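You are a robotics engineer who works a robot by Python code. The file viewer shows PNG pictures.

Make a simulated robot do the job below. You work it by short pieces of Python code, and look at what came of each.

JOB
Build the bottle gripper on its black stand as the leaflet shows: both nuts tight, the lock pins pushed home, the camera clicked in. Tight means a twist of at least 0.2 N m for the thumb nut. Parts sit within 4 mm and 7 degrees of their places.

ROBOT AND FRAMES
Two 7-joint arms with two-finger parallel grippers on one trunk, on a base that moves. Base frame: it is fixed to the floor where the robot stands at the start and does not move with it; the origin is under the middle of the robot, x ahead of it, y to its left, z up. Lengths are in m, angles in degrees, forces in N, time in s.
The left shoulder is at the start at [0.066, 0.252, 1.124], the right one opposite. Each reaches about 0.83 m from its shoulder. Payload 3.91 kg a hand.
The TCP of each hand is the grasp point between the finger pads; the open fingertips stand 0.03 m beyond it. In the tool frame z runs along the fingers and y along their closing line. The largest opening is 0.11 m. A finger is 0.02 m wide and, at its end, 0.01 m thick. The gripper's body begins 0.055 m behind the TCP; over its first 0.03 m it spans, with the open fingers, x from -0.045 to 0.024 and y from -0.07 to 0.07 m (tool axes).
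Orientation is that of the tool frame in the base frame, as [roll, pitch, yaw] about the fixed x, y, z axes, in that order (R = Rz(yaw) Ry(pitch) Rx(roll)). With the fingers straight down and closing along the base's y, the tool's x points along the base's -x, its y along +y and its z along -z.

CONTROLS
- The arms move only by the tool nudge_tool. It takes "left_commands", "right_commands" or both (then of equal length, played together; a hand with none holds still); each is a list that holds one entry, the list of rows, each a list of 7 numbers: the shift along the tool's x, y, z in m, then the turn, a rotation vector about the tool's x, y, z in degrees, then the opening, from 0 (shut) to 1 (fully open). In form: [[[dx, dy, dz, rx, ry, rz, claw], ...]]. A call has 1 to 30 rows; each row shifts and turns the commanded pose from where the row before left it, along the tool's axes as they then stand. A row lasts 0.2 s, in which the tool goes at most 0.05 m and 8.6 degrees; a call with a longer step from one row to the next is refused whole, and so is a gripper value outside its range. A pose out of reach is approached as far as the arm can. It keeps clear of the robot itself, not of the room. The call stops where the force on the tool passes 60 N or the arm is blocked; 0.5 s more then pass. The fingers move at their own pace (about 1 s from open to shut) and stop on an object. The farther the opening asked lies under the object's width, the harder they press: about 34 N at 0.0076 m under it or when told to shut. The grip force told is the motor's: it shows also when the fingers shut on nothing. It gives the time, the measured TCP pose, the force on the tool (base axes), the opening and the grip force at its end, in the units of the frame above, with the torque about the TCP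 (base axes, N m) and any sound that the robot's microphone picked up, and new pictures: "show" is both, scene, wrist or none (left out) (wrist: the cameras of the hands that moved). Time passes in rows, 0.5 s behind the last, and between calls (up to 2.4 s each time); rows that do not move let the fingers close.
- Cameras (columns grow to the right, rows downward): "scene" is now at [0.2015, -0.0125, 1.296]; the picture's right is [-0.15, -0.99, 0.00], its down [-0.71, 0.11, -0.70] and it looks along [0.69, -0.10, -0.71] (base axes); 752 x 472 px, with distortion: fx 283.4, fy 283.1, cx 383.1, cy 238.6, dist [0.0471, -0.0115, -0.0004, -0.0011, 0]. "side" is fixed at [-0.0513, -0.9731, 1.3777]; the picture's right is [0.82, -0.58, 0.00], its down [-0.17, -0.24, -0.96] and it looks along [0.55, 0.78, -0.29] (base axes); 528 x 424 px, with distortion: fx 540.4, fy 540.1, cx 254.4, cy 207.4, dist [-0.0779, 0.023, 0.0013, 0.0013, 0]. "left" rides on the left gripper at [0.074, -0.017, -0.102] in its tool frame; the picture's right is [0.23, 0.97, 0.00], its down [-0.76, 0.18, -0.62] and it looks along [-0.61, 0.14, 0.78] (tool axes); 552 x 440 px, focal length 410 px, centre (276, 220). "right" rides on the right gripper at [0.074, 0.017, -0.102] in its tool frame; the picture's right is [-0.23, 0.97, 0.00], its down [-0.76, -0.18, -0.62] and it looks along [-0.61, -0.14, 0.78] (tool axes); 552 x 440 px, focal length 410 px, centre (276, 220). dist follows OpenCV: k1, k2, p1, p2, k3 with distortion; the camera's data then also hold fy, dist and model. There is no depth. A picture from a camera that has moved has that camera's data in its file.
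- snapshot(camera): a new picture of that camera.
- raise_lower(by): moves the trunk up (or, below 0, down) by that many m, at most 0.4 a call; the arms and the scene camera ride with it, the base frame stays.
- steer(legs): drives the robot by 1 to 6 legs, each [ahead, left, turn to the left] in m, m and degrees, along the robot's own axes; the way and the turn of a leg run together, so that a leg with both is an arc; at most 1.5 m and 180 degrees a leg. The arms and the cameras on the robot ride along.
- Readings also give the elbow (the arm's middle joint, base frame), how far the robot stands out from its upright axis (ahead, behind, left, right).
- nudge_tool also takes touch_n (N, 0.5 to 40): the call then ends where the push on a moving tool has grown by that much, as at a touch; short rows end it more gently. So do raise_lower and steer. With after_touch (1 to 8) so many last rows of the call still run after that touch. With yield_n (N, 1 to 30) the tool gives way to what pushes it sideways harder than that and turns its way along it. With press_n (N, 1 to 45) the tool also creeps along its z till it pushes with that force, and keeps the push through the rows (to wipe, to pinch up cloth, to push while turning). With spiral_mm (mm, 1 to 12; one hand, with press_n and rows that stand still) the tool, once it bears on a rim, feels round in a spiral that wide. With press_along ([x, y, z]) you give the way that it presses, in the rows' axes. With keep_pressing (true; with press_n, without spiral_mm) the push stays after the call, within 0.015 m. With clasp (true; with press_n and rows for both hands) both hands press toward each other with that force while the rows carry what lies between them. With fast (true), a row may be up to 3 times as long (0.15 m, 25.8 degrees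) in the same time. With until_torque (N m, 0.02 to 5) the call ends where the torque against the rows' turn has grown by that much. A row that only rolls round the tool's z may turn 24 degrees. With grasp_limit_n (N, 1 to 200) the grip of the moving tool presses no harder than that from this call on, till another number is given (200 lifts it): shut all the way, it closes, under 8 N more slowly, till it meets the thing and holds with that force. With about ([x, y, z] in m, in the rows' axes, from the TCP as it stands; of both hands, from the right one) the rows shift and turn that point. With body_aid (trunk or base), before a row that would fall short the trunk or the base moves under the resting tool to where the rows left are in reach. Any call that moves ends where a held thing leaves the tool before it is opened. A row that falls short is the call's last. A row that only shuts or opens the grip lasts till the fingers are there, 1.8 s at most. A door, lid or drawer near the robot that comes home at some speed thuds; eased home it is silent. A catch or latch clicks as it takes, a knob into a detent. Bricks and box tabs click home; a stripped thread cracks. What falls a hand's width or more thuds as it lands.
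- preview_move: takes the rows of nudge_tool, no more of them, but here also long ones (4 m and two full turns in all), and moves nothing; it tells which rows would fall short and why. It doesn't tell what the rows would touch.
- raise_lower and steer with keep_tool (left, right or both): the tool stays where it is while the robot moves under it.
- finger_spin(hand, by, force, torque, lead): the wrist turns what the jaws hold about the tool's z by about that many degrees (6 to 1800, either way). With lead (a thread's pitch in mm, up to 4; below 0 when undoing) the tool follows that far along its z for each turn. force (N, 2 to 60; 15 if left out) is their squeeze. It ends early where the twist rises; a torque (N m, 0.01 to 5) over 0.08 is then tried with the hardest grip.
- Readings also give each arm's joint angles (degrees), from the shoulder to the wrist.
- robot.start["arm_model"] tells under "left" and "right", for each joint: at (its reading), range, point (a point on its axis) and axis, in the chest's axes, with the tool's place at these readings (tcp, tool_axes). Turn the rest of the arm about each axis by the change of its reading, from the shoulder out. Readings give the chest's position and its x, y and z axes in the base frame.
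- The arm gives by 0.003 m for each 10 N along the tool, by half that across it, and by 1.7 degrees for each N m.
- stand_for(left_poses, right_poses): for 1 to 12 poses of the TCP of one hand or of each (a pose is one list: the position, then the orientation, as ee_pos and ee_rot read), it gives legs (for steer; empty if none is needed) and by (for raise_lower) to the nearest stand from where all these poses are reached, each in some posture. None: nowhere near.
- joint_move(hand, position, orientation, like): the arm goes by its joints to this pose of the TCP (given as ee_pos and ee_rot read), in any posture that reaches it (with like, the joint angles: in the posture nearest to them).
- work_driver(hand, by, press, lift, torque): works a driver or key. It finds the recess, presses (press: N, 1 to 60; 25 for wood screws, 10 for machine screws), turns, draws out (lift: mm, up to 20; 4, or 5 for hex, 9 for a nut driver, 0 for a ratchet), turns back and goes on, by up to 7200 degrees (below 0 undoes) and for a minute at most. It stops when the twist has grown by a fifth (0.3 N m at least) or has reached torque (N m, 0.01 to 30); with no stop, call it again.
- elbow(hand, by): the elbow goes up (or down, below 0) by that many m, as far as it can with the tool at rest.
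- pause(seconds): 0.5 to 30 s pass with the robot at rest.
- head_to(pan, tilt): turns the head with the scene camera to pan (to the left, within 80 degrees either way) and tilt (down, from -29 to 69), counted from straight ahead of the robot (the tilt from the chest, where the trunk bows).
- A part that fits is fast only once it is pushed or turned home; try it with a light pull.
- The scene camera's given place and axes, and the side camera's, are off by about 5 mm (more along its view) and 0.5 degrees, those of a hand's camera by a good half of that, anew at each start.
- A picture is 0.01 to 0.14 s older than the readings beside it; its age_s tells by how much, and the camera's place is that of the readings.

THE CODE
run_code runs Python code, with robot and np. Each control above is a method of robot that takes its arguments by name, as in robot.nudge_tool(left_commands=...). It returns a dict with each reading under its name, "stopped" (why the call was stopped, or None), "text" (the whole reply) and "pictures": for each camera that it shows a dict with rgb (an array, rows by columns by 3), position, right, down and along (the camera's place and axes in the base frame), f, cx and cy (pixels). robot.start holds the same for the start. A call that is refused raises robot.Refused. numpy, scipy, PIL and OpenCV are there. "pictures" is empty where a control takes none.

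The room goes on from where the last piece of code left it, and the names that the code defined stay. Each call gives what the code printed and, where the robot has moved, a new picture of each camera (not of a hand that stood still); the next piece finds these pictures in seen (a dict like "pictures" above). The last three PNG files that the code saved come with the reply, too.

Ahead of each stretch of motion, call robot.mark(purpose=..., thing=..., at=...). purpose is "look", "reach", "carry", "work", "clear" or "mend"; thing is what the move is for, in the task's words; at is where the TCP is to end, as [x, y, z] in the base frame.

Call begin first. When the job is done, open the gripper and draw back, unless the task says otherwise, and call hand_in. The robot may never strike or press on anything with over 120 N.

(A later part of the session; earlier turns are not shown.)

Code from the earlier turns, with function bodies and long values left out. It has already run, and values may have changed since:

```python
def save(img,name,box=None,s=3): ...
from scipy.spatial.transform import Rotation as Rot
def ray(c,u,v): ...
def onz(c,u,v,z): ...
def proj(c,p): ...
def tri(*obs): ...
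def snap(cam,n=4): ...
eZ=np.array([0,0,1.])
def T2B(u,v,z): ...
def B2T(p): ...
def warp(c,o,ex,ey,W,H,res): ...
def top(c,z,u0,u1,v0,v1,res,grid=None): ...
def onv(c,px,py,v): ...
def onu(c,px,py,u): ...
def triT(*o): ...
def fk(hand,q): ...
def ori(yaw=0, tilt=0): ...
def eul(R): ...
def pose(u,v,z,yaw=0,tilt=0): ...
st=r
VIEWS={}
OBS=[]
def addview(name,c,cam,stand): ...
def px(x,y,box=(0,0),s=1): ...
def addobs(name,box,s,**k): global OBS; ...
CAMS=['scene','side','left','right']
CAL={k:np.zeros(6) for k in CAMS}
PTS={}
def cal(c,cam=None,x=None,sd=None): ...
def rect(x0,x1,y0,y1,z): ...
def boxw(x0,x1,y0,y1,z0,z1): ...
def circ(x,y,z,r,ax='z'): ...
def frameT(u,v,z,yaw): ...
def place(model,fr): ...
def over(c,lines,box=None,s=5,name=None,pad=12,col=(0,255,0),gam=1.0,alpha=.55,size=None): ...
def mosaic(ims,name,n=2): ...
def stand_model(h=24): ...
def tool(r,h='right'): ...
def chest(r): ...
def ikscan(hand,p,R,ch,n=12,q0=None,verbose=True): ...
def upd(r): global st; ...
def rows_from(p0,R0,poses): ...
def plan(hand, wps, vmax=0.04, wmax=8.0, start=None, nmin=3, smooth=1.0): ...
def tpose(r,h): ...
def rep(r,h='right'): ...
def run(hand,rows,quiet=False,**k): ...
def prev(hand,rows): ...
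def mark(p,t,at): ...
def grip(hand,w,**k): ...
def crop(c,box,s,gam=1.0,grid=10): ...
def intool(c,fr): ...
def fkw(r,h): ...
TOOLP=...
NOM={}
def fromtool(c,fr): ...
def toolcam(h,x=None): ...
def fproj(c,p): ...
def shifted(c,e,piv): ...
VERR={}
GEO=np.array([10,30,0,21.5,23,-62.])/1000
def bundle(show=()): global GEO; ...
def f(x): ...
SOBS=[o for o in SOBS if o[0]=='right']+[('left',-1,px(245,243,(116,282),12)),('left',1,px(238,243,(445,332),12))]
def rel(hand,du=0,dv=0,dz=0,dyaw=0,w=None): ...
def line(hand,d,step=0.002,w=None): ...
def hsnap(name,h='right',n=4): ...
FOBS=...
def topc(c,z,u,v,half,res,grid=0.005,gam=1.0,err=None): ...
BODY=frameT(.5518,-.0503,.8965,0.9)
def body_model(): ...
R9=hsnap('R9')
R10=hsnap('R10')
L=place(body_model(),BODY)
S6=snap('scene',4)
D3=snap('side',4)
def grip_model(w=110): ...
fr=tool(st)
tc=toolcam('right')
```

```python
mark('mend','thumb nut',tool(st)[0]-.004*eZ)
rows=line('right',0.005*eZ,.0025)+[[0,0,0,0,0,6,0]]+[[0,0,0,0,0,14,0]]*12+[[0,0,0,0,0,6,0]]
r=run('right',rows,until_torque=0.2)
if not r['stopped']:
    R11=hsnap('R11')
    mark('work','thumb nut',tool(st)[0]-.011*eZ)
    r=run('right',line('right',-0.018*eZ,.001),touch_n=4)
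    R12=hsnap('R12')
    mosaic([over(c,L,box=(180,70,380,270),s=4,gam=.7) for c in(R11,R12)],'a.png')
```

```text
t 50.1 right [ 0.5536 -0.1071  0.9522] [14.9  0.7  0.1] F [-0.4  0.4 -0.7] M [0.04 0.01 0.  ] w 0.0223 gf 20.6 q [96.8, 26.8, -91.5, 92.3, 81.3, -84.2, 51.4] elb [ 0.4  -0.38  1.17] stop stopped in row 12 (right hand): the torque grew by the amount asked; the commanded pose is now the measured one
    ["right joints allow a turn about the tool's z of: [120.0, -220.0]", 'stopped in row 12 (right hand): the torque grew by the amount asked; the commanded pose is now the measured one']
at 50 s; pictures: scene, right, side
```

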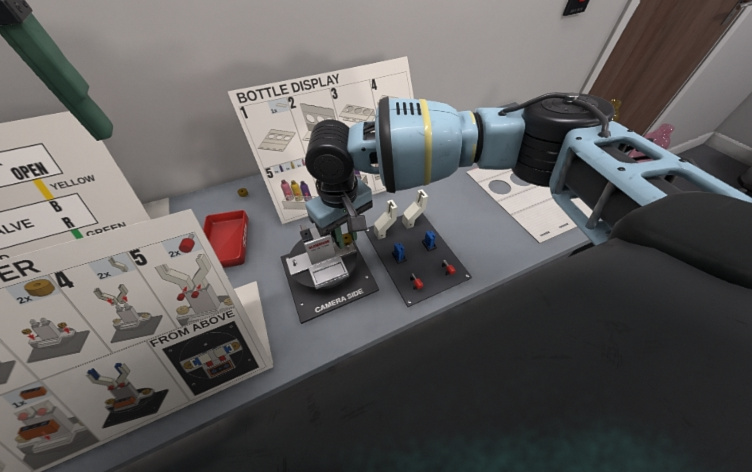

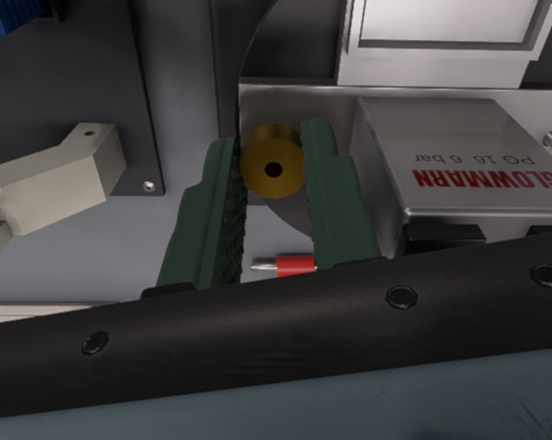

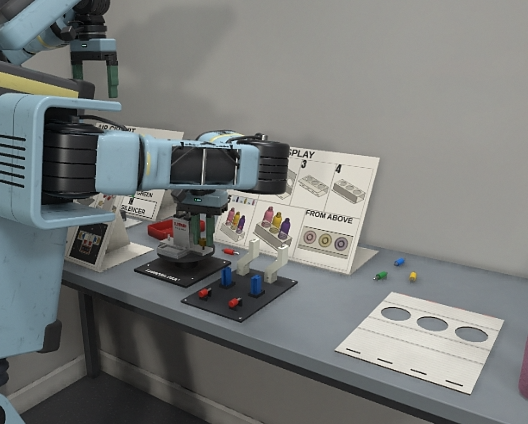

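```python
R11=hsnap('R11')
p,R=tool(st)
tgt=T2B(.5526,-.1064,.961)
rows=plan('right',[(p+.009*eZ,None),(T2B(.5526,-.113,.963),ori(12)),(T2B(.5526,-.113,.963),ori(-40)),(tgt,ori(-59))],vmax=.005,smooth=.5)
r=run('right',rows)
R12=hsnap('R12')
over(R12,L,box=(90,0,480,290),s=3.8,name='a.png',gam=.7);
```

```text
t 53.2 right [ 0.551  -0.1059  0.9615] [-59.    0.2  -0. ] F [-0.3  0.4  0. ] M [0.01 0.02 0.  ] w 0.0223 gf 20.0 q [95.4, 26.4, -88.0, 92.3, 80.5, -87.9, 125.0] elb [ 0.4  -0.37  1.17] stop None
    ["right joints allow a turn about the tool's z of: [50.0, -290.0]"]
at 53 s; pictures: scene, right, side, a.png
```

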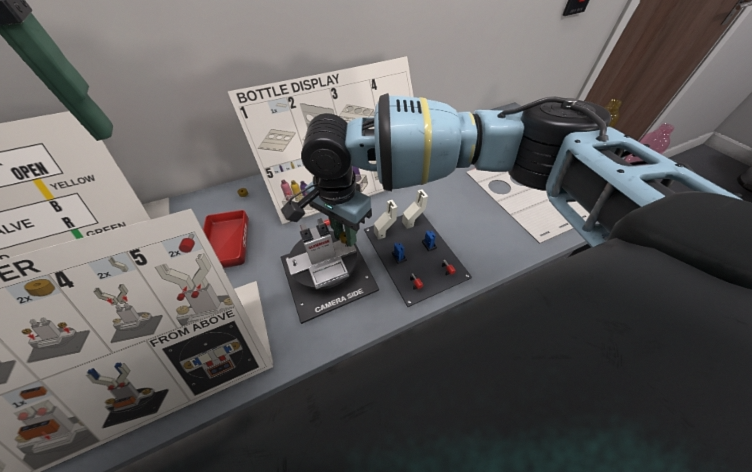

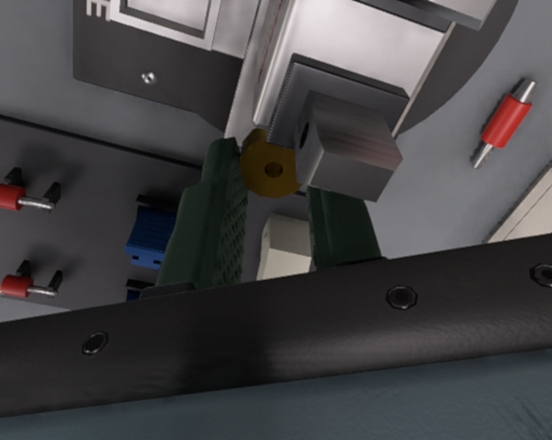

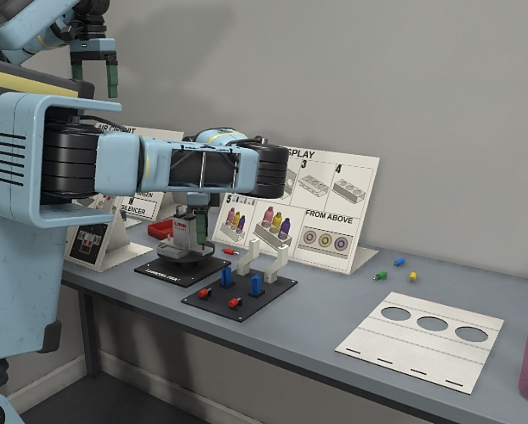

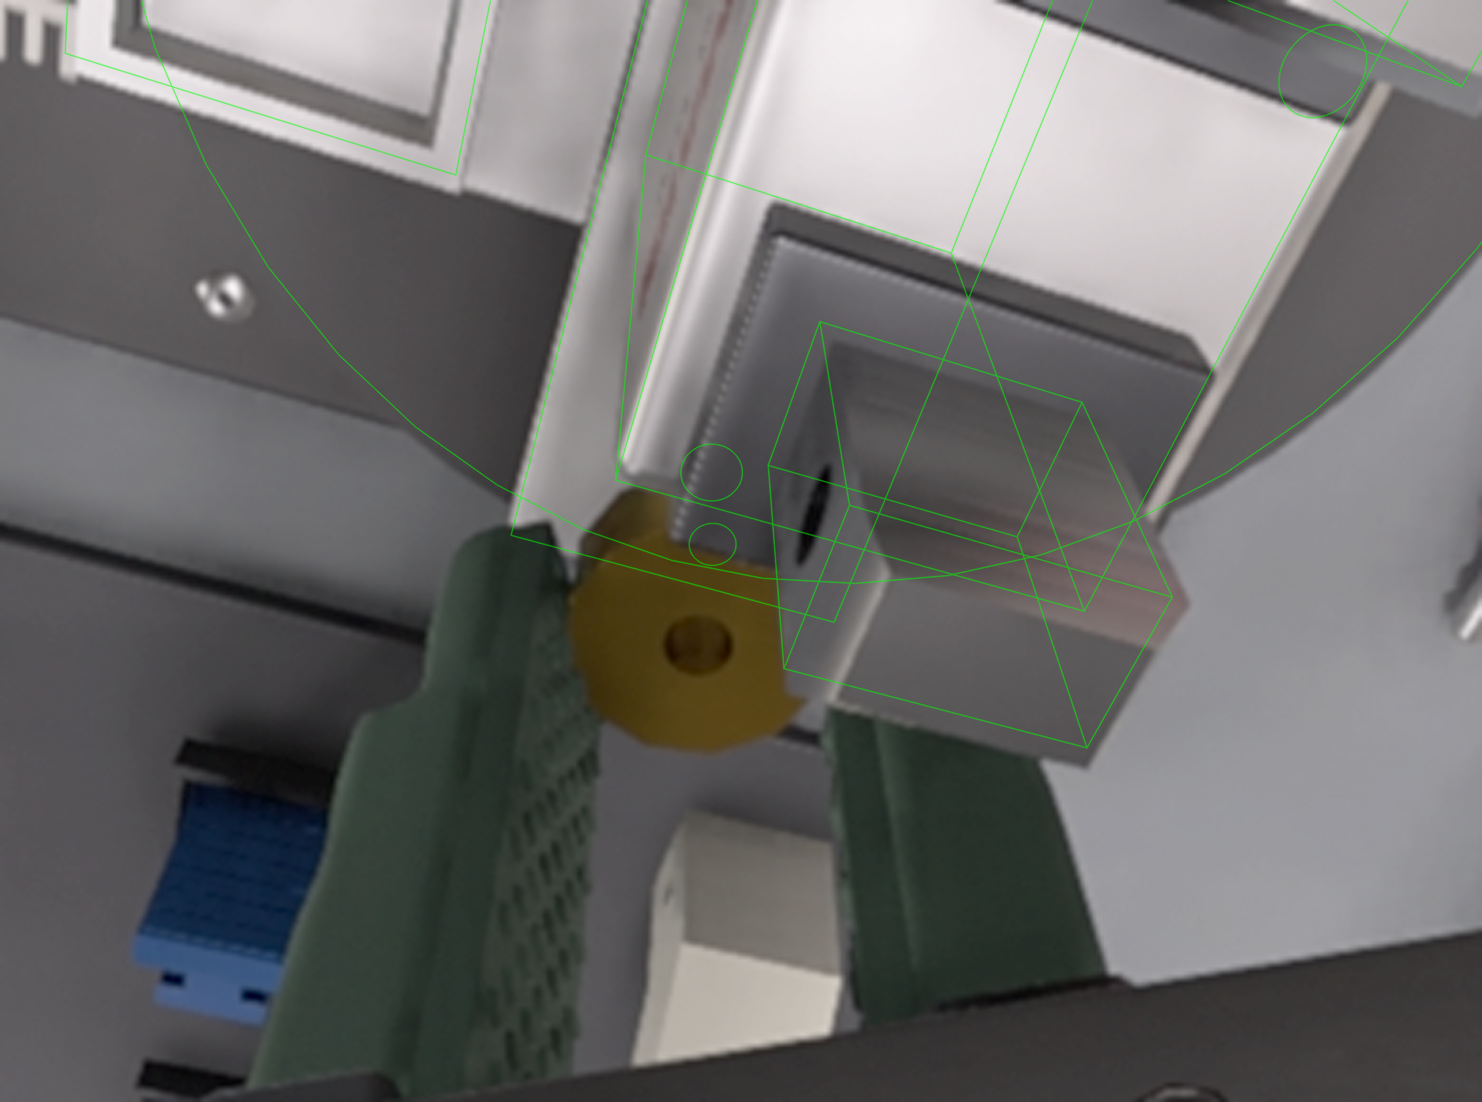

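```python
mark('carry','thumb nut',T2B(.5523,-.1063,.942))
rows=line('right',T2B(.0015,-.0004,-.003),.0015)+line('right',-0.024*eZ,.0012)
r=run('right',rows,touch_n=4)
R13=hsnap('R13')
over(R13,L,box=(90,0,480,290),s=3,name='a.png',gam=.7);
```

```text
t 56.7 right [ 0.5538 -0.1044  0.9455] [-59.    0.2  -0.1] F [-0.2 -1.4  0.8] M [-0.05 -0.03  0.01] w 0.0223 gf 20.5 q [94.5, 26.1, -89.6, 91.1, 79.7, -85.9, 124.4] elb [ 0.4  -0.37  1.16] stop stopped in row 15 (right hand): the force on the tool changed by as much as was asked; the commanded pose now lies on the row's line, as far along as the tool got
    ["right joints allow a turn about the tool's z of: [50.0, -290.0]", "stopped in row 15 (right hand): the force on the tool changed by as much as was asked; the commanded pose now lies on the row's line, as far along as the tool got"]
at 57 s; pictures: scene, right, side, a.png
```

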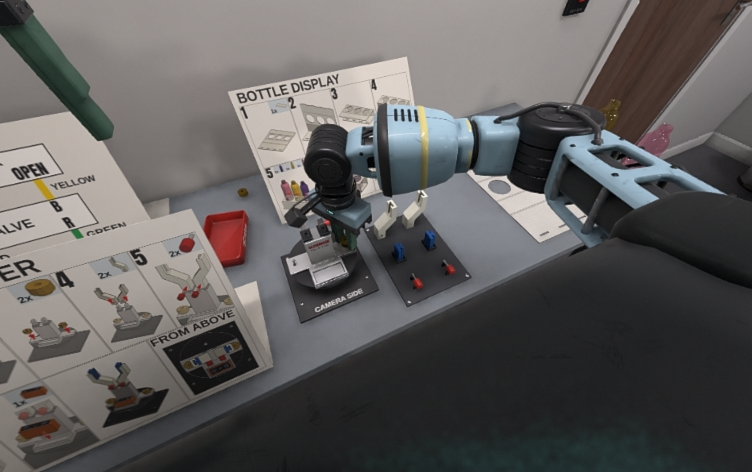

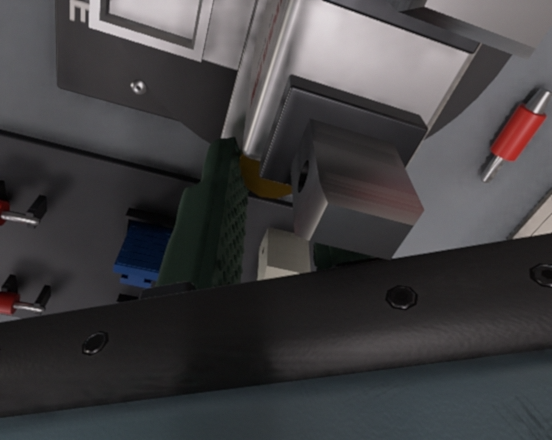

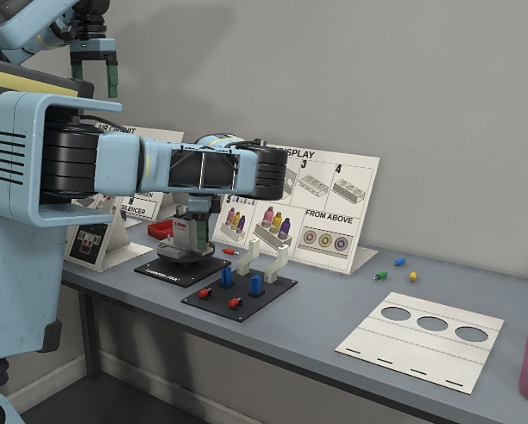

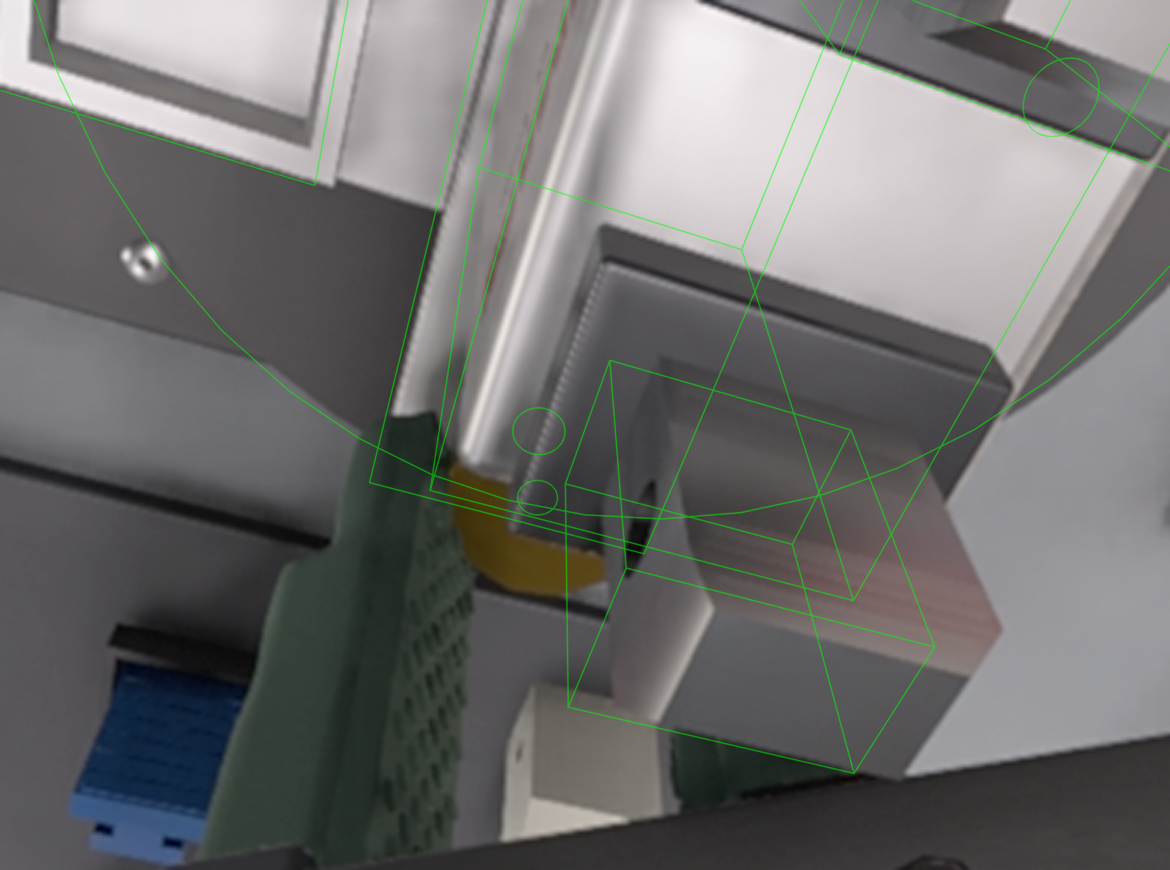

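```python
mark('work','thumb nut',T2B(.5523,-.1063,.939))
r=run('right',[[0,0,0,0,0,11,0]]*4+[[0,0,0,0,0,0,0]]*2,press_n=4,until_torque=0.3)
R14=hsnap('R14')
def campose(c,h='right'):
    t,M=NOM[h];A=np.array([c['right'],c['down'],c['along']]).T@M.T;U,_,Vt=np.linalg.svd(A);R=U@Vt;return np.asarray(c['position'])-R@t,R
print(B2T(campose(robot.snapshot(camera='right')['pictures']['right'])[0]),B2T(fkw(st,'right')[0]))
over(R14,L,box=(90,0,480,290),s=3,name='a.png',gam=.7);
```

```text
t 58.2 right [ 0.554  -0.1044  0.9454] [-103.     0.2    0.1] F [-0.1 -0.2  2.2] M [-0.   -0.01  0.02] w 0.0223 gf 20.5 q [91.5, 26.0, -85.3, 91.0, 77.1, -88.7, 167.8] elb [ 0.39 -0.37  1.15] stop None
    ['left_mean force: [-0.09, -0.34, -0.22]', 'right_mean force: [0.06, -1.02, 3.43]', "right joints allow a turn about the tool's z of: [0.0, -340.0]"]
[ 0.5533 -0.1054  0.9452] [ 0.5537 -0.1067  0.9451]
at 58 s; pictures: scene, right, side, a.png
```

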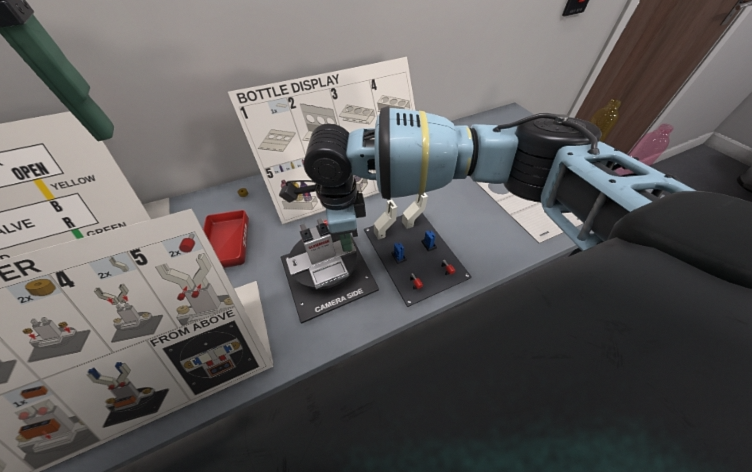

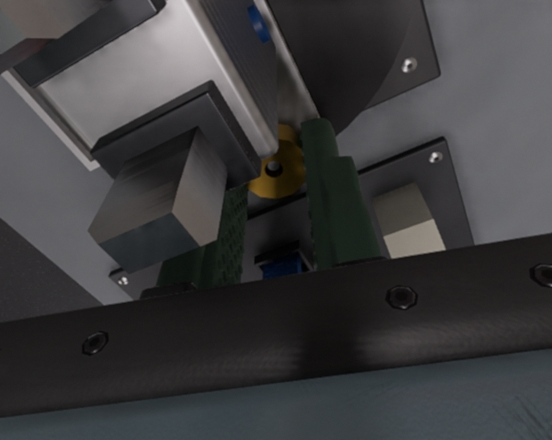

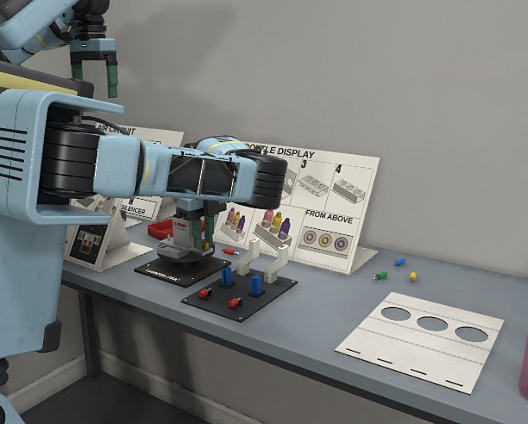

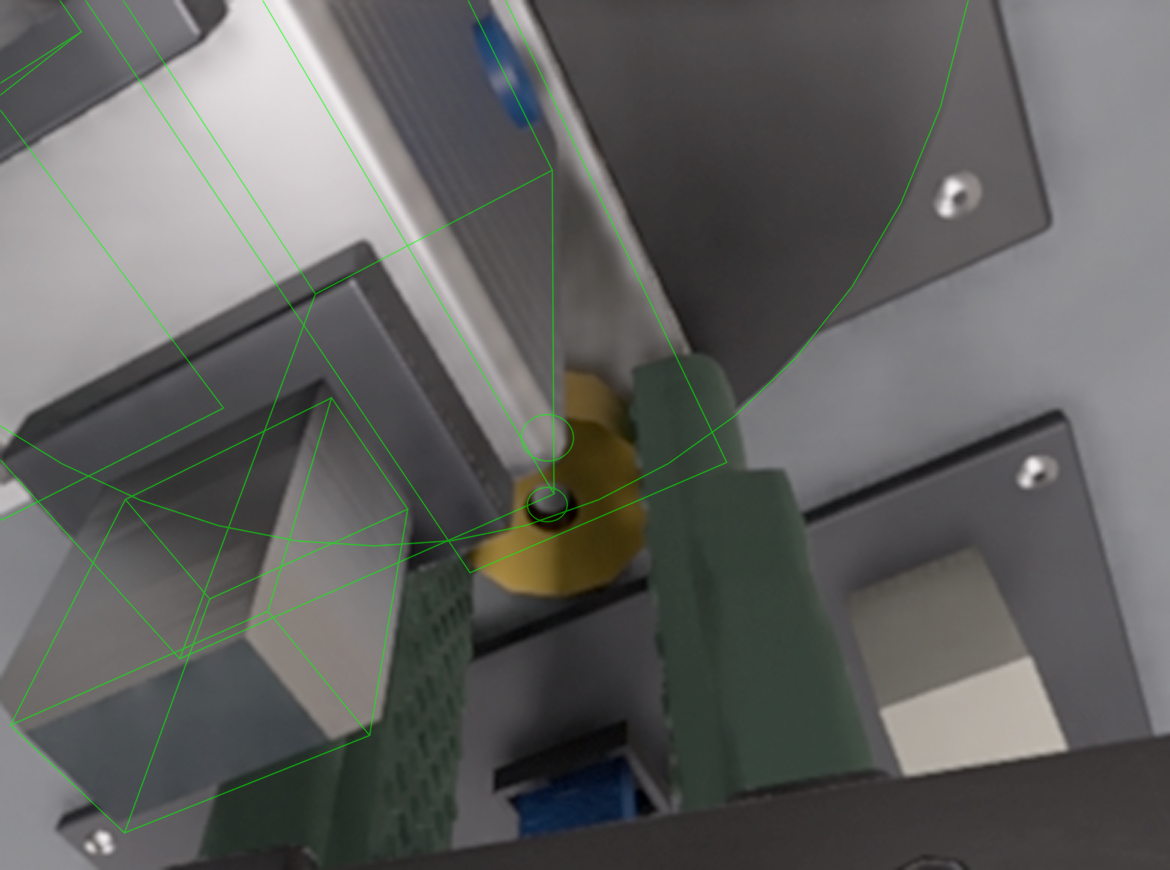

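```python
c=.04/.11
r=run('right',[[0,0,0,0,0,0,c],[0,0,-.001,0,0,-7,c],[0,0,0,0,0,-7,c]])
R15=hsnap('R15');r15=r
r=upd(robot.steer(legs=[[0,0.18,0]],keep_tool='right'));rep(r);print(r['robot x, y, heading'])
R16=hsnap('R16')
mosaic([over(c,L,box=(90,0,480,290),s=2,gam=.7) for c in(R15,R16)],'a.png')
```

```text
t 59.5 right [ 0.5544 -0.1059  0.9453] [-88.9   0.2  -0. ] F [-0.2  0.6 -0.9] M [0.02 0.02 0.  ] w 0.0402 gf 0.0 q [91.8, 25.8, -85.8, 91.0, 77.3, -88.5, 153.9] elb [ 0.4  -0.37  1.15] stop None
    ["right joints allow a turn about the tool's z of: [20.0, -320.0]"]
t 63.6 right [ 0.5521 -0.1033  0.9447] [-89.    0.2  -0. ] F [-0.2  0.1 -0.5] M [-0.03  0.01  0.02] w 0.0402 gf 0.0 q [90.8, 49.9, -84.7, 96.6, 79.7, -85.1, 135.9] elb [ 0.32 -0.31  1.17] stop None
[-0.0025, 0.192, 19.9]
at 64 s; pictures: scene, right, left, side, a.png
```

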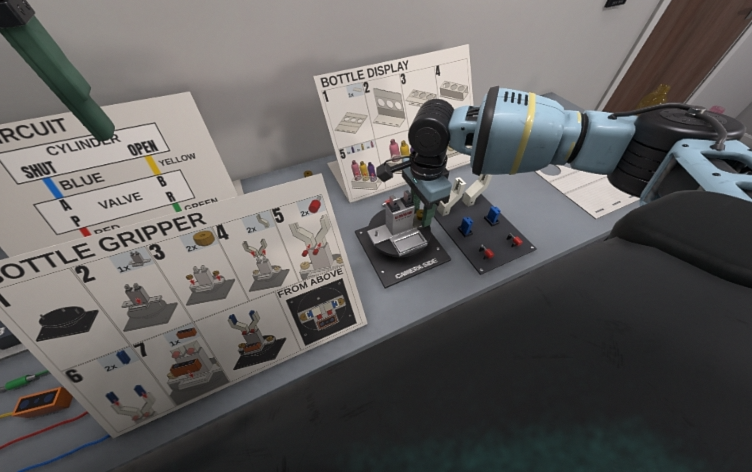

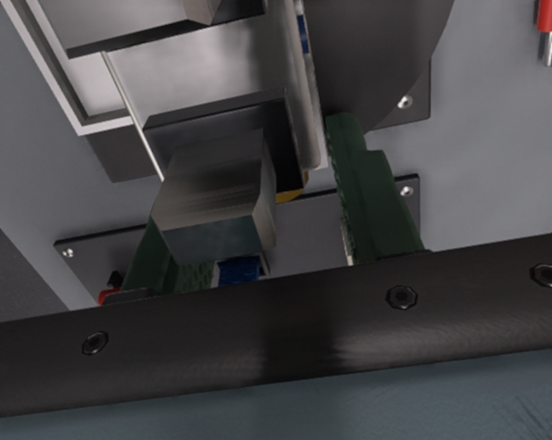

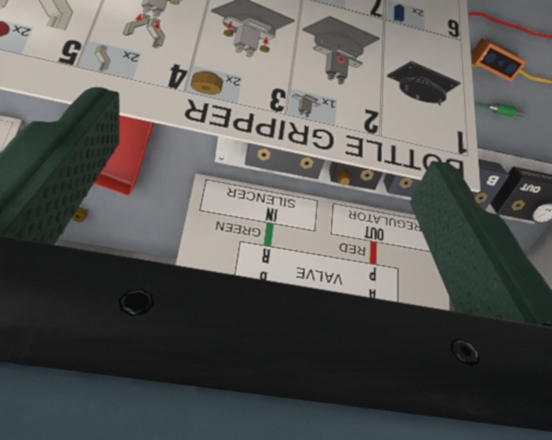

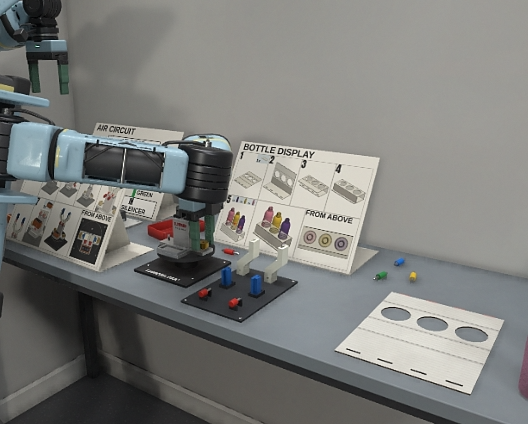

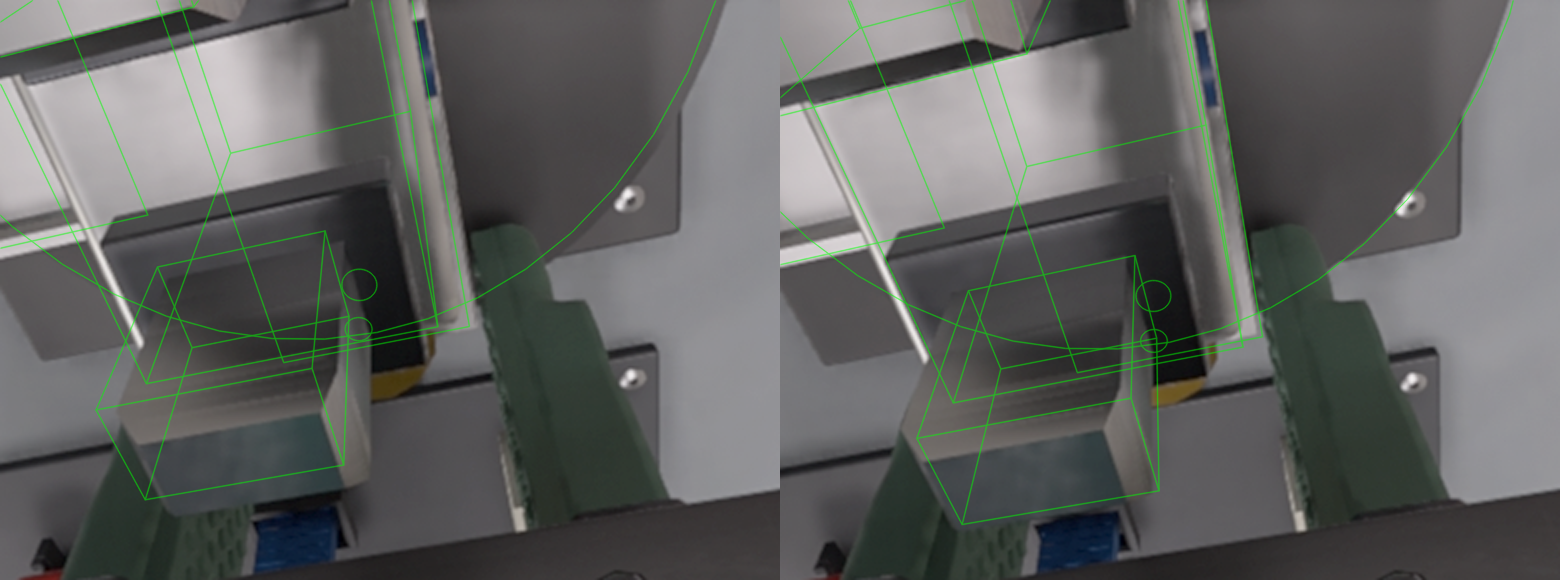

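```python
L2=hsnap('L2','left');S7=snap('scene',4);addview('S7',S7,'scene',1)
b=(90,0)
addobs('R12',b,3.8,jRfi=(779,236),jRbi=(1216,372),jRfi0=(771,200),jRbi0=(1191,334),jRfo=(676,540),pBR=(460,192),piBR=(434,147),piFR=(111,47),tRfi=(886,574),tRbi=(1155,649),tRbo=(1087,767),tRfo=(832,706),scFR=(224,297))
addobs('R13',b,3,jRfi=(607,262),jRbi=(1012,386),jRfi0=(601,223),jRbi0=(990,346),jRfo=(513,528),pBR=(335,186),piBR=(309,147),piFR=(30,61),tRfi=(711,603),tRbi=(969,674),tRbo=(902,776),tRfo=(660,720),scFR=(143,261))
addobs('R14',b,3,jRbi=(355,281),jRbi0=(368,240),jRfi0=(28,415),tRbi=(248,633),tRfi=(22,730),tRbo=(332,738),scBR=(958,195),sBR=(1052,221),tBL=(1067,419),scT=(1037,472))
addobs('R15',b,2,jRbi=(389,181),jRbi0=(388,157),jRfi=(102,243),jRfi0=(115,217),tRbi=(321,414),tRfi=(138,445),sBR=(678,231),scBR=(630,199),scT=(633,378),tBL=(657,351))
addobs('R16',b,2,jRbi=(391,199),jRbi0=(390,174),jRfi=(106,259),jRfi0=(120,232),tRbi=(324,431),tRfi=(143,460),sBR=(681,236),scBR=(631,205),scT=(633,382),tBL=(658,354))
addobs('R5',(140,0),4,jRfi=(390,843),jRfo=(130,889),jLfi=(594,803),jLfo=(876,752),phR=(258,1033),phL=(764,944),piBR=(137,228),piBL=(769,75),pBR=(116,273),jRbi0=(487,1100))
addobs('R12',b,3.8,phR=(814,514));addobs('R13',b,3,phR=(641,528))
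addobs('R8',b,3.8,scFR=(1149,283),scBR=(251,10),sFR=(1418,281),sBL=(97,884),key=(272,739),piFR=(1115,759))
bundle(('jRfi','jRbi','jRfi0','jRbi0','jRfo','pBR','piBR','piFR','tRfi','tRbi','tRbo','tRfo','phR','stR','stL','key'))
def vpose(n):
    p,R=TOOLP[n];e=VERR[n];return p+e[:3],Rot.from_rotvec(e[3:]).as_matrix()@R
for n in('R12','R13','R14','R15','R16'): print(n,B2T(vpose(n)[0]))
```

```text
scene [ 0.2  2.3 -1.5] [-0.01 -0.77  0.12] +- [0.8 1.2 1. ] [0.1  0.09 0.08]
side [ 1.9  0.3 -1.2] [ 0.13  0.08 -0.04] +- [2.6 2.9 2.2] [0.17 0.16 0.16]
left [0.3 0.6 3.7] [ 0.05 -0.38 -0.24] +- [0.2 0.7 0.9] [0.1  0.09 0.08]
right [ 0.5  0.4 -0.2] [-0.19  0.33 -0.06] +- [0.2 0.7 0.9] [0.08 0.07 0.07]
geo [  9.5374  31.8217   0.6698  22.973   25.3105 -61.6211]
jRbi [ 0.5657 -0.0559  0.9815]
jRbi0 [ 0.5658 -0.0556  0.9769]
jRfi [ 0.5404 -0.0565  0.9809]
jRfi0 [ 0.5404 -0.0562  0.976 ]
jRfo [ 0.5411 -0.0763  0.9784]
key [ 0.5941 -0.0488  0.9052]
pBR [ 0.5206 -0.0842  0.906 ]
phR [ 0.546  -0.0668  0.9899]
piBR [ 0.5172 -0.0809  0.9056]
piFR [ 0.4886 -0.0797  0.911 ]
stL [0.5512 0.006  0.921 ]
stR [ 0.5527 -0.1062  0.9208]
tRbi [ 0.5596 -0.0618  1.0036]
tRbo [ 0.5596 -0.0691  1.0044]
tRfi [ 0.5466 -0.0618  1.0035]
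tRfo [ 0.5499 -0.0756  0.9949]
S0 rms 0.22 (array([0. , 0.6, 0.2]), array([-0.  ,  0.05,  0.02])) {}
S1 rms 0.24 (array([ 0.5, -0.3, -0.2]), array([ 0.04,  0.05, -0.01])) {}
S2 rms 0.38 (array([ 0.2,  0.4, -0.3]), array([-0.03, -0.01,  0.02])) {'cFL': [-0.3, 1.0]}
S4 rms 0.26 (array([ 0.6, -0. , -0.1]), array([ 0.02,  0.01, -0.02])) {}
S5 rms 0.26 (array([-0. ,  0.1,  0.5]), array([0.01, 0.01, 0.02])) {}
R0 rms 0.29 (array([ 0.2, -0.3, -0.3]), array([-0.08,  0.03,  0.01])) {}
R1 rms 0.27 (array([ 0.1,  0.4, -0.4]), array([ 0.06, -0.03, -0.02])) {}
L0 rms 0.44 (array([-1.4,  0.7,  0.2]), array([0.07, 0.  , 0.06])) {'key': [1.3, 0.6]}
L1 rms 0.29 (array([-0.8,  0.1,  0.1]), array([-0.09,  0.01, -0.05])) {}
D0 rms 0.30 (array([-0. , -0.1, -0. ]), array([ 0.02, -0.01, -0.01])) {}
R2 rms 0.21 (array([-0.6,  0.1,  0.5]), array([ 0.01,  0.02, -0.02])) {}
R3 rms 0.12 (array([ 0.2, -0.2, -0.7]), array([-0.01, -0.01,  0.04])) {}
R4 rms 0.29 (array([1.5, 0.4, 0.2]), array([ 0.06,  0.  , -0.01])) {}
R5 rms 1.91 (array([-0.1, -0.3, -0. ]), array([-0.02,  0.  ,  0.03])) {'tBL': [-1.0, 0.2], 'jRfi': [1.8, 3.1], 'jRbi0': [2.8, -6.5]}
R6 rms 0.20 (array([-0.3, -0.9, -0.4]), array([-0.01,  0.  , -0.  ])) {}
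R7 rms 1.61 (array([-0.5, -0.2, -0.2]), array([-0.,  0.,  0.])) {'n1': [2.3, -0.2]}
R8 rms 2.06 (array([ 0.4, -0.1, -0.4]), array([-0., -0.,  0.])) {'sFR': [-0.7, -5.4], 'sBL': [1.5, 0.0], 'key': [-1.5, -3.5], 'piFR': [-2.0, 0.1]}
R12 rms 1.34 (array([0.5, 1. , 0.1]), array([-0.,  0., -0.])) {'jRfi0': [1.4, -0.2], 'jRbi0': [2.4, 0.9], 'tRfi': [1.5, -1.3], 'tRbo': [0.0, 3.6], 'tRfo': [0.9, 4.3], 'phR': [1.4, 0.7]}
R13 rms 1.35 (array([-0.8, -1. ,  0.2]), array([ 0.  , -0.01,  0.  ])) {'jRfi': [-1.9, -0.7], 'jRbi0': [1.3, 0.8], 'tRbo': [-2.2, 5.4], 'tRfo': [-1.6, -1.9]}
R14 rms 1.49 (array([-0.7, -1. , -0. ]), array([0., 0., 0.])) {'jRbi': [-0.0, -1.6], 'jRbi0': [-1.7, 0.2], 'tRbi': [-0.2, 1.3], 'tRbo': [0.4, 5.7], 'sBR': [-0.6, 1.0]}
R15 rms 0.44 (array([-1. ,  1.1, -0.5]), array([-0., -0.,  0.])) {}
R16 rms 0.40 (array([ 1.3, -0.1, -0.1]), array([0., 0., 0.])) {}
fingers rms 0.35  {}
R12 [ 0.5515 -0.1048  0.9616]
R13 [ 0.553  -0.1055  0.9457]
R14 [ 0.5534 -0.1054  0.9454]
R15 [ 0.5534 -0.1048  0.9448]
R16 [ 0.5534 -0.1034  0.9446]
at 64 s; pictures: none, as the robot has not moved
```

```python
def bundle(show=(),views=None,it=12):
    global GEO
    from collections import Counter
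    cnt=Counter(o[1] for o in OBS);names=sorted(n for n in cnt if cnt[n]>=2);ni={n:i for i,n in enumerate(names)}
    X0=[PTS[n] if n in PTS else tri(*[(cal(VIEWS[o[0]]),*o[2]) for o in OBS if o[1]==n])[0] for n in names]
    by={v:([ni[o[1]] for o in OBS if o[0]==v and o[1] in ni],np.array([o[2] for o in OBS if o[0]==v and o[1] in ni])) for v in VIEWS}
    by={k:v for k,v in by.items() if len(v[0])};vs=list(by);nv=len(vs);o3=30+6*nv
    x=np.concatenate([CAL[k] for k in CAMS]+[GEO]+[VERR.get(v,np.zeros(6)) for v in vs]+list(X0));N=len(x)
    mu=np.zeros(N);sg=np.ones(N)*0.05;mu[24:30]=np.array([10,30,0,21.5,23,-62])/1000;sg[24:30]=np.array([.5,.7,.5,2,3,3])/1000
    for i,k in enumerate(CAMS):
        f=1 if i<2 else .6;sg[6*i:6*i+3]=.004*f;sg[6*i+3:6*i+6]=np.radians(.5)*f
    for j in range(nv): sg[30+6*j:33+6*j]=.0009;sg[33+6*j:36+6*j]=np.radians(.12)
    h=1e-6
    for _ in range(it):
        mu[o3:]=x[o3:];H=np.diag(1/sg**2);g=(x-mu)/sg**2;D={}
        for j,(v,(ix,uv)) in enumerate(by.items()):
            c=VIEWS[v];ci=CAMS.index(c['cam']);piv=TOOLP[v][0] if v in TOOLP else c['position'];X=x[o3:].reshape(-1,3)[ix]
            idx=list(range(6*ci,6*ci+6))+list(range(30+6*j,36+6*j));y=x[idx]
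            cam=lambda y:shifted(cal(c,x=y[:6]),y[6:],piv)
            c0=cam(y);p0=fproj(c0,X);e=p0-uv;J=np.zeros((e.size,N))
            for k in range(12): y2=y.copy();y2[k]+=h;J[:,idx[k]]=((fproj(cam(y2),X)-p0)/h).ravel()
            for k in range(3):
                dd=(fproj(c0,X+h*np.eye(3)[k])-p0)/h
                for m,i in enumerate(ix): J[2*m:2*m+2,o3+3*i+k]=dd[m]
            w=np.repeat(1/0.4**2/(1+(e**2).sum(1)/1.2**2),2);H+=J.T@(J*w[:,None]);g+=J.T@(w*e.ravel());D[v]=dict(zip([names[i] for i in ix],e))
        def ff(x):
            tc={hh:toolcam(hh,x[6*CAMS.index(hh):6*CAMS.index(hh)+6]) for hh in('left','right')};G=x[24:30]
            return np.array([fproj(tc[hh],np.array([sx*G[0],sy*(w/2000+G[2]),G[1]]))[0]-uv for hh,sx,sy,w,uv in FOBS]+[fproj(tc[hh],np.array([G[3],sy*G[4],G[5]]))[0]-uv for hh,sy,uv in SOBS])
        e=ff(x);J=np.zeros((e.size,N));D['fingers']=dict(enumerate(e))
        for k in range(12,30): x2=x.copy();x2[k]+=h;J[:,k]=((ff(x2)-e)/h).ravel()
        H+=J.T@J/.25;g+=J.T@e.ravel()/.25
        x=x-np.linalg.solve(H,g)
    for i,k in enumerate(CAMS):
        CAL[k]=x[6*i:6*i+6]
        if views is None or i==3: print(k,(CAL[k][:3]*1000).round(1),np.degrees(CAL[k][3:]).round(2))
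    GEO=x[24:30]
    if views is None: print('geo',GEO*1000)
    for j,v in enumerate(vs): VERR[v]=x[30+6*j:36+6*j]
    for n,p in zip(names,x[o3:].reshape(-1,3)):
        PTS[n]=p
        if show is True or n in show: print(n,B2T(p).round(4))
    for v,d in D.items():
        if views is None or v in views: print(v,'rms %.2f'%np.sqrt(np.mean(np.array(list(d.values()))**2)),*(((B2T(VERR[v][:3])*1000).round(1),np.degrees(B2T(VERR[v][3:])).round(2)) if v in VERR else ''),{k:e.round(1).tolist() for k,e in d.items() if np.abs(e).max()>1.0},B2T(vpose(v)[0]).round(4) if v in TOOLP else '')
bundle(('jRfi','jRbi','jRfi0','jRbi0','jRfo','pBR','piBR','piFR','tRfi','tRbi','tRbo','tRfo','phR','stR','stL','key'))
```

```text
scene [ 0.2  0.8 -3. ] [ 0.02 -0.79  0.15]
side [ 2.3 -0.7 -2.5] [0.21 0.06 0.01]
left [0.2 1.6 2.1] [ 0.03 -0.34 -0.26]
right [ 0.5  1.3 -2.1] [-0.25  0.35 -0.1 ]
geo [  9.5636  30.3617   0.8425  22.9634  25.4678 -63.3373]
jRbi [ 0.5657 -0.0564  0.982 ]
jRbi0 [ 0.5658 -0.0564  0.9766]
jRfi [ 0.5401 -0.0568  0.982 ]
jRfi0 [ 0.5399 -0.0567  0.9764]
jRfo [ 0.5402 -0.0755  0.9819]
key [ 0.5929 -0.0488  0.9092]
pBR [ 0.5202 -0.0836  0.9101]
phR [ 0.5449 -0.0661  0.9933]
piBR [ 0.5167 -0.0804  0.9098]
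piFR [ 0.4877 -0.0803  0.9119]
stL [0.5511 0.0061 0.9235]
stR [ 0.5528 -0.106   0.9234]
tRbi [ 0.5595 -0.0624  1.0046]
tRbo [ 0.5597 -0.0694  1.0046]
tRfi [ 0.5463 -0.0625  1.0045]
tRfo [ 0.5468 -0.0704  1.0038]
S0 rms 0.22 [-0.   0.7  0.2] [0.02 0.04 0.02] {} 
S1 rms 0.25 [ 0.7 -0.4 -0.1] [ 0.05  0.   -0.01] {} 
S2 rms 0.38 [ 0.3  0.6 -0.4] [-0.02 -0.02  0.  ] {'cFL': [-0.4, 1.0]} 
S4 rms 0.28 [ 0.8 -0.1 -0.1] [ 0.01 -0.02 -0.02] {} 
S5 rms 0.25 [-0.1  0.1  0.5] [0.02 0.03 0.04] {} 
R0 rms 0.36 [ 0.  -0.2  0.3] [ 0.    0.01 -0.04] {} [ 0.2622 -0.3429  1.2205]
R1 rms 0.26 [ 0.1  0.6 -0.4] [ 0.08 -0.06 -0.07] {} [ 0.424  -0.2326  1.3109]
L0 rms 0.40 [-1.5  0.9  0.7] [ 0.05 -0.04  0.03] {} [ 0.4314 -0.0023  1.2078]
L1 rms 0.44 [-1.  -0.1  0.2] [-0.1  -0.02 -0.11] {} [0.467  0.1452 1.295 ]
D0 rms 0.27 [-0.  -0.2  0.1] [ 0.01 -0.01 -0.  ] {} 
R2 rms 0.18 [-0.3  0.3  0.9] [ 0.04 -0.02 -0.03] {} [ 0.5465 -0.4303  1.0504]
R3 rms 0.11 [ 0.7  0.2 -0.5] [ 0.   -0.02  0.04] {} [ 0.5468 -0.4307  0.9141]
R4 rms 0.19 [1.9 0.6 0.4] [ 0.04  0.01 -0.07] {} [ 0.5519 -0.0837  1.0036]
R5 rms 2.82 [ 0.2 -0.3  0.1] [-0.13  0.    0.01] {'jRbi0': [0.2, -11.9]} [ 0.551  -0.0495  0.9649]
R6 rms 0.03 [ 0.1 -0.5 -0.2] [-0.01 -0.   -0.  ] {} [ 0.5442 -0.3682  0.9129]
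R7 rms 0.05 [-1.1  0.3  0. ] [0.   0.01 0.  ] {} [ 0.5447 -0.3672  0.8829]
R8 rms 0.61 [ 0.3 -0.7 -0.4] [-0.02  0.05  0.11] {'piFR': [-1.7, -0.5]} [ 0.5519 -0.1057  0.9725]
R12 rms 0.30 [ 0.1  0.6 -0. ] [-0.06  0.   -0.12] {} [ 0.5511 -0.1053  0.9615]
R13 rms 0.22 [-1.3 -1.5  0.1] [ 0.01 -0.14  0.07] {} [ 0.5526 -0.1059  0.9456]
R14 rms 0.60 [-0.5 -1.5 -0.4] [ 0.13  0.1  -0.01] {'jRbi': [-0.0, -1.7], 'tRbi': [-0.7, 1.4]} [ 0.5536 -0.1059  0.945 ]
R15 rms 0.31 [-0.8  0.8 -0.7] [ 0.04 -0.07  0.11] {} [ 0.5535 -0.1051  0.9446]
R16 rms 0.24 [ 1.4 -0.4 -0.1] [0.04 0.06 0.14] {} [ 0.5535 -0.1037  0.9446]
fingers rms 0.25 {}
at 64 s; pictures: none, as the robot has not moved
```

```python
CO=.031/.11
def back(deg,dp=np.zeros(3),lim=12,opened=False):
    p,R=tool(st);n=max(2,int(np.ceil(deg/20)));poses=[] if opened else [(p,R,CO)]
    for i in range(1,n+1): poses.append((p+dp*i/n,R@Rot.from_euler('z',-deg*i/n,degrees=True).as_matrix(),CO))
    poses.append((poses[-1][0],poses[-1][1],0))
    rows=np.round(rows_from(p,R,poses),6)
    if np.linalg.norm(dp)>0:   # rows that shift may turn 8.6 degrees only: shift in the first, small part of the turn
        rest=deg-8;m=int(np.ceil(rest/20))
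        rows=([] if opened else [[0,0,0,0,0,0,CO]])+[list(R.T@dp)+[0,0,-8,CO]]+[[0,0,0,0,0,-rest/m,CO]]*m+[[0,0,0,0,0,0,0]]
    return run('right',[[float(a) for a in x] for x in rows],quiet=True,grasp_limit_n=lim)
def short(r,h='right'):
    print(r['time'],*tpose(r,h),'F',B2T(r[h+'_ft_force']).round(1),'M',B2T(r[h+'_moment']).round(2),'w',r[h+'_grip_width'],r[h+'_finger_force'],r['stopped'] or '',[l for l in r['text'].split('\n') if 'sound' in l.lower() or 'heard' in l.lower() or 'click' in l.lower()] or '')
def stroke(deg=60,tq=0.12,**k):
    r=run('right',[[0,0,0,0,0,deg/4,0]]*4,quiet=True,until_torque=tq,**k);short(r);return r
NP=[]
r=back(16,T2B(-.0005,-.0023,0),opened=True);short(r)
r=stroke(46,press_n=3);NP.append(snap('right',2))
for i in range(2):
    if r['stopped']: break
    r=back(60,.0007*eZ);short(r)
    r=stroke(60,press_n=3);NP.append(snap('right',2))
print(r['right_joint angles'])
mosaic([crop(c,(210,100,340,230),4,.7) for c in NP],'a.png',3)
```

```text
65.4 [ 0.5531 -0.1052  0.9439] [-73.1   0.2   0.2] F [-0.2 -0.2  1. ] M [-0.01  0.03  0.01] w 0.0244 10.6  
66.7 [ 0.5529 -0.1052  0.9437] [-119.2    0.2    0.2] F [ 0.4 -1.3  2.9] M [0.   0.   0.03] w 0.0244 10.5  
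69.4 [ 0.5527 -0.1064  0.9433] [-59.1   0.1   0. ] F [ 2.6 -1.5  0. ] M [-0.   -0.01  0.02] w 0.0227 10.1  
70.7 [ 0.5523 -0.1063  0.9432] [-119.3    0.2    0.1] F [ 0.7 -1.   1.8] M [-0.   -0.04  0.03] w 0.0227 9.6  
73.3 [ 0.5526 -0.1061  0.9431] [-59.    0.2   0.2] F [-0.8  0.9  0.7] M [ 0.01 -0.01 -0.03] w 0.0241 9.6  
74.6 [ 0.5524 -0.1061  0.9429] [-119.2    0.3    0.3] F [ 0.1 -0.9  2.8] M [ 0.01 -0.    0.02] w 0.0241 9.8  
[82.6, 49.0, -73.6, 96.4, 74.9, -90.6, 164.5]
at 75 s; pictures: scene, right, side, a.png
```

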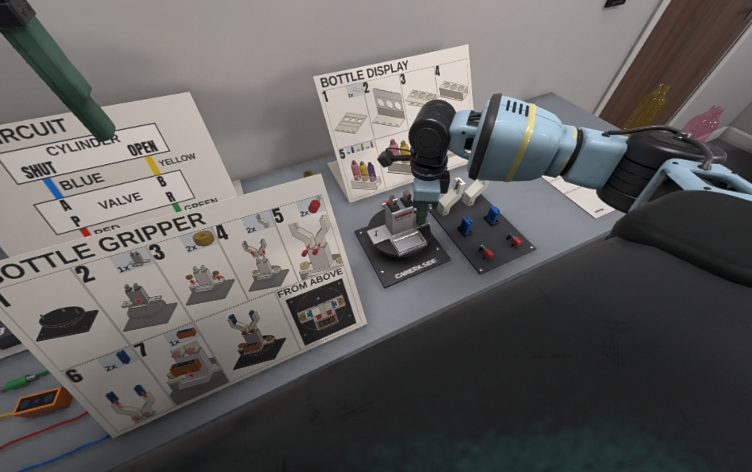

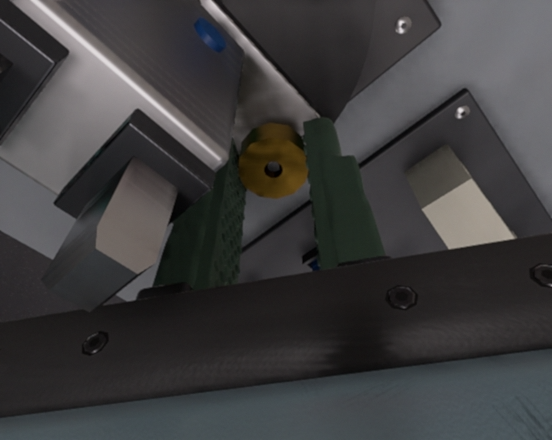

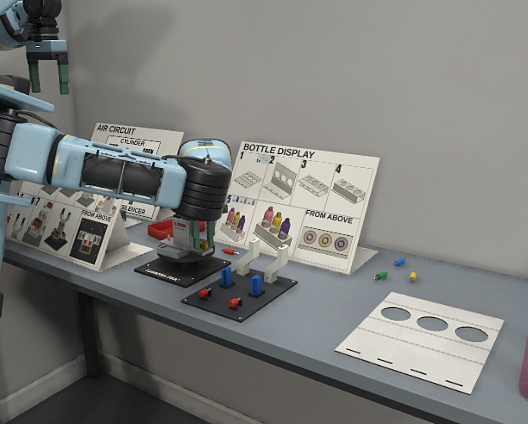

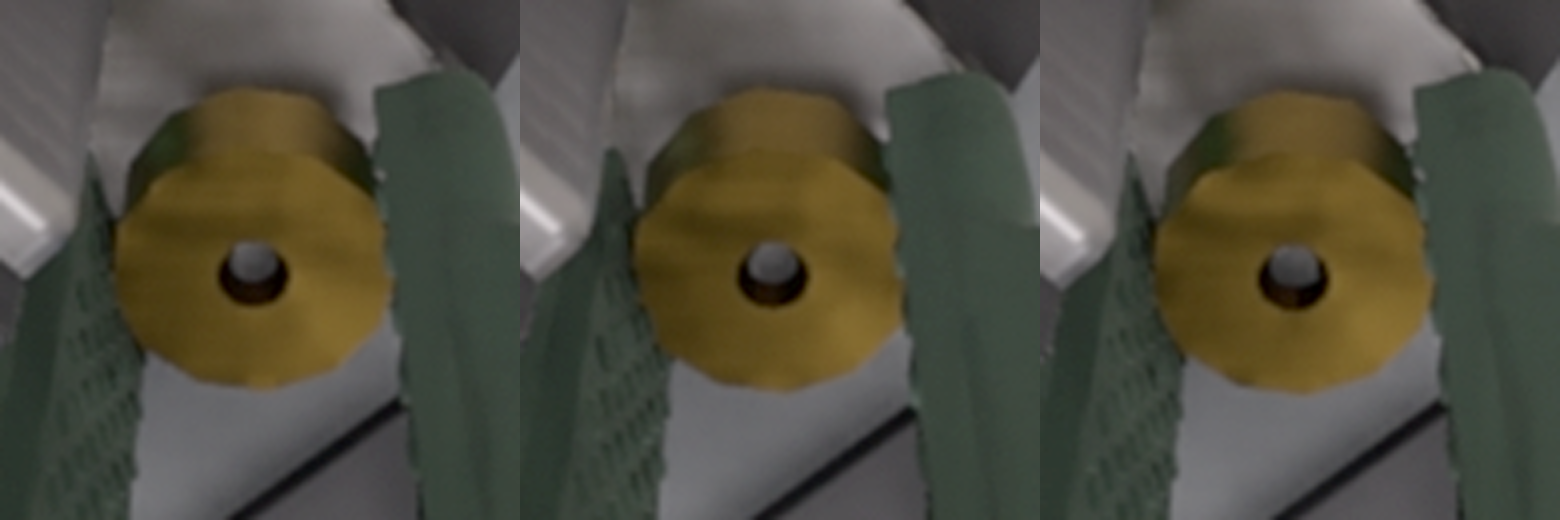

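```python
for i in range(6):
    r=back(60,.0007*eZ)
    if r['stopped']: short(r);break
    r=stroke(60,press_n=3);NP.append(snap('right',2))
    if r['stopped']: break
rep(r)
mosaic([crop(c,(230,110,320,210),4,.7) for c in NP],'a.png',5)
```

```text
78.3 [ 0.5534 -0.1054  0.9425] [-119.4    0.1   -0. ] F [-0.   1.1  1.4] M [-0.01  0.04  0.01] w 0.024 9.9  
82.1 [ 0.5526 -0.1048  0.9421] [-118.9   -0.2    0.3] F [1.3 2.9 1.8] M [ 0.01 -0.01  0.01] w 0.0229 10.3  
86.0 [ 0.5531 -0.106   0.9406] [-119.     0.2    0.1] F [-0.1 -0.6  2.9] M [-0.04 -0.02  0.01] w 0.024 9.5  
89.9 [ 0.5527 -0.1061  0.9405] [-119.1    0.3    0.2] F [2.  0.9 1.5] M [0.05 0.04 0.  ] w 0.024 9.6  
93.7 [ 0.5526 -0.1063  0.9401] [-119.2   -0.1    0.1] F [0.6 0.4 4.3] M [-0.05 -0.    0.01] w 0.023 10.0  
97.6 [ 0.553  -0.1066  0.9392] [-119.4    0.1    0.2] F [0.7 0.4 1.3] M [ 0.   -0.02  0.04] w 0.0238 9.3  
t 97.6 right [ 0.553  -0.1066  0.9392] [-119.4    0.1    0.2] F [0.7 0.4 1.3] M [ 0.   -0.02  0.04] w 0.0238 gf 9.3 q [71.5, 45.8, -58.1, 96.3, 67.4, -98.0, 161.9] elb [ 0.31 -0.29  1.1 ] stop None
    ["right joints allow a turn about the tool's z of: [10.0, -330.0]"]
at 98 s; pictures: scene, right, side, a.png
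```

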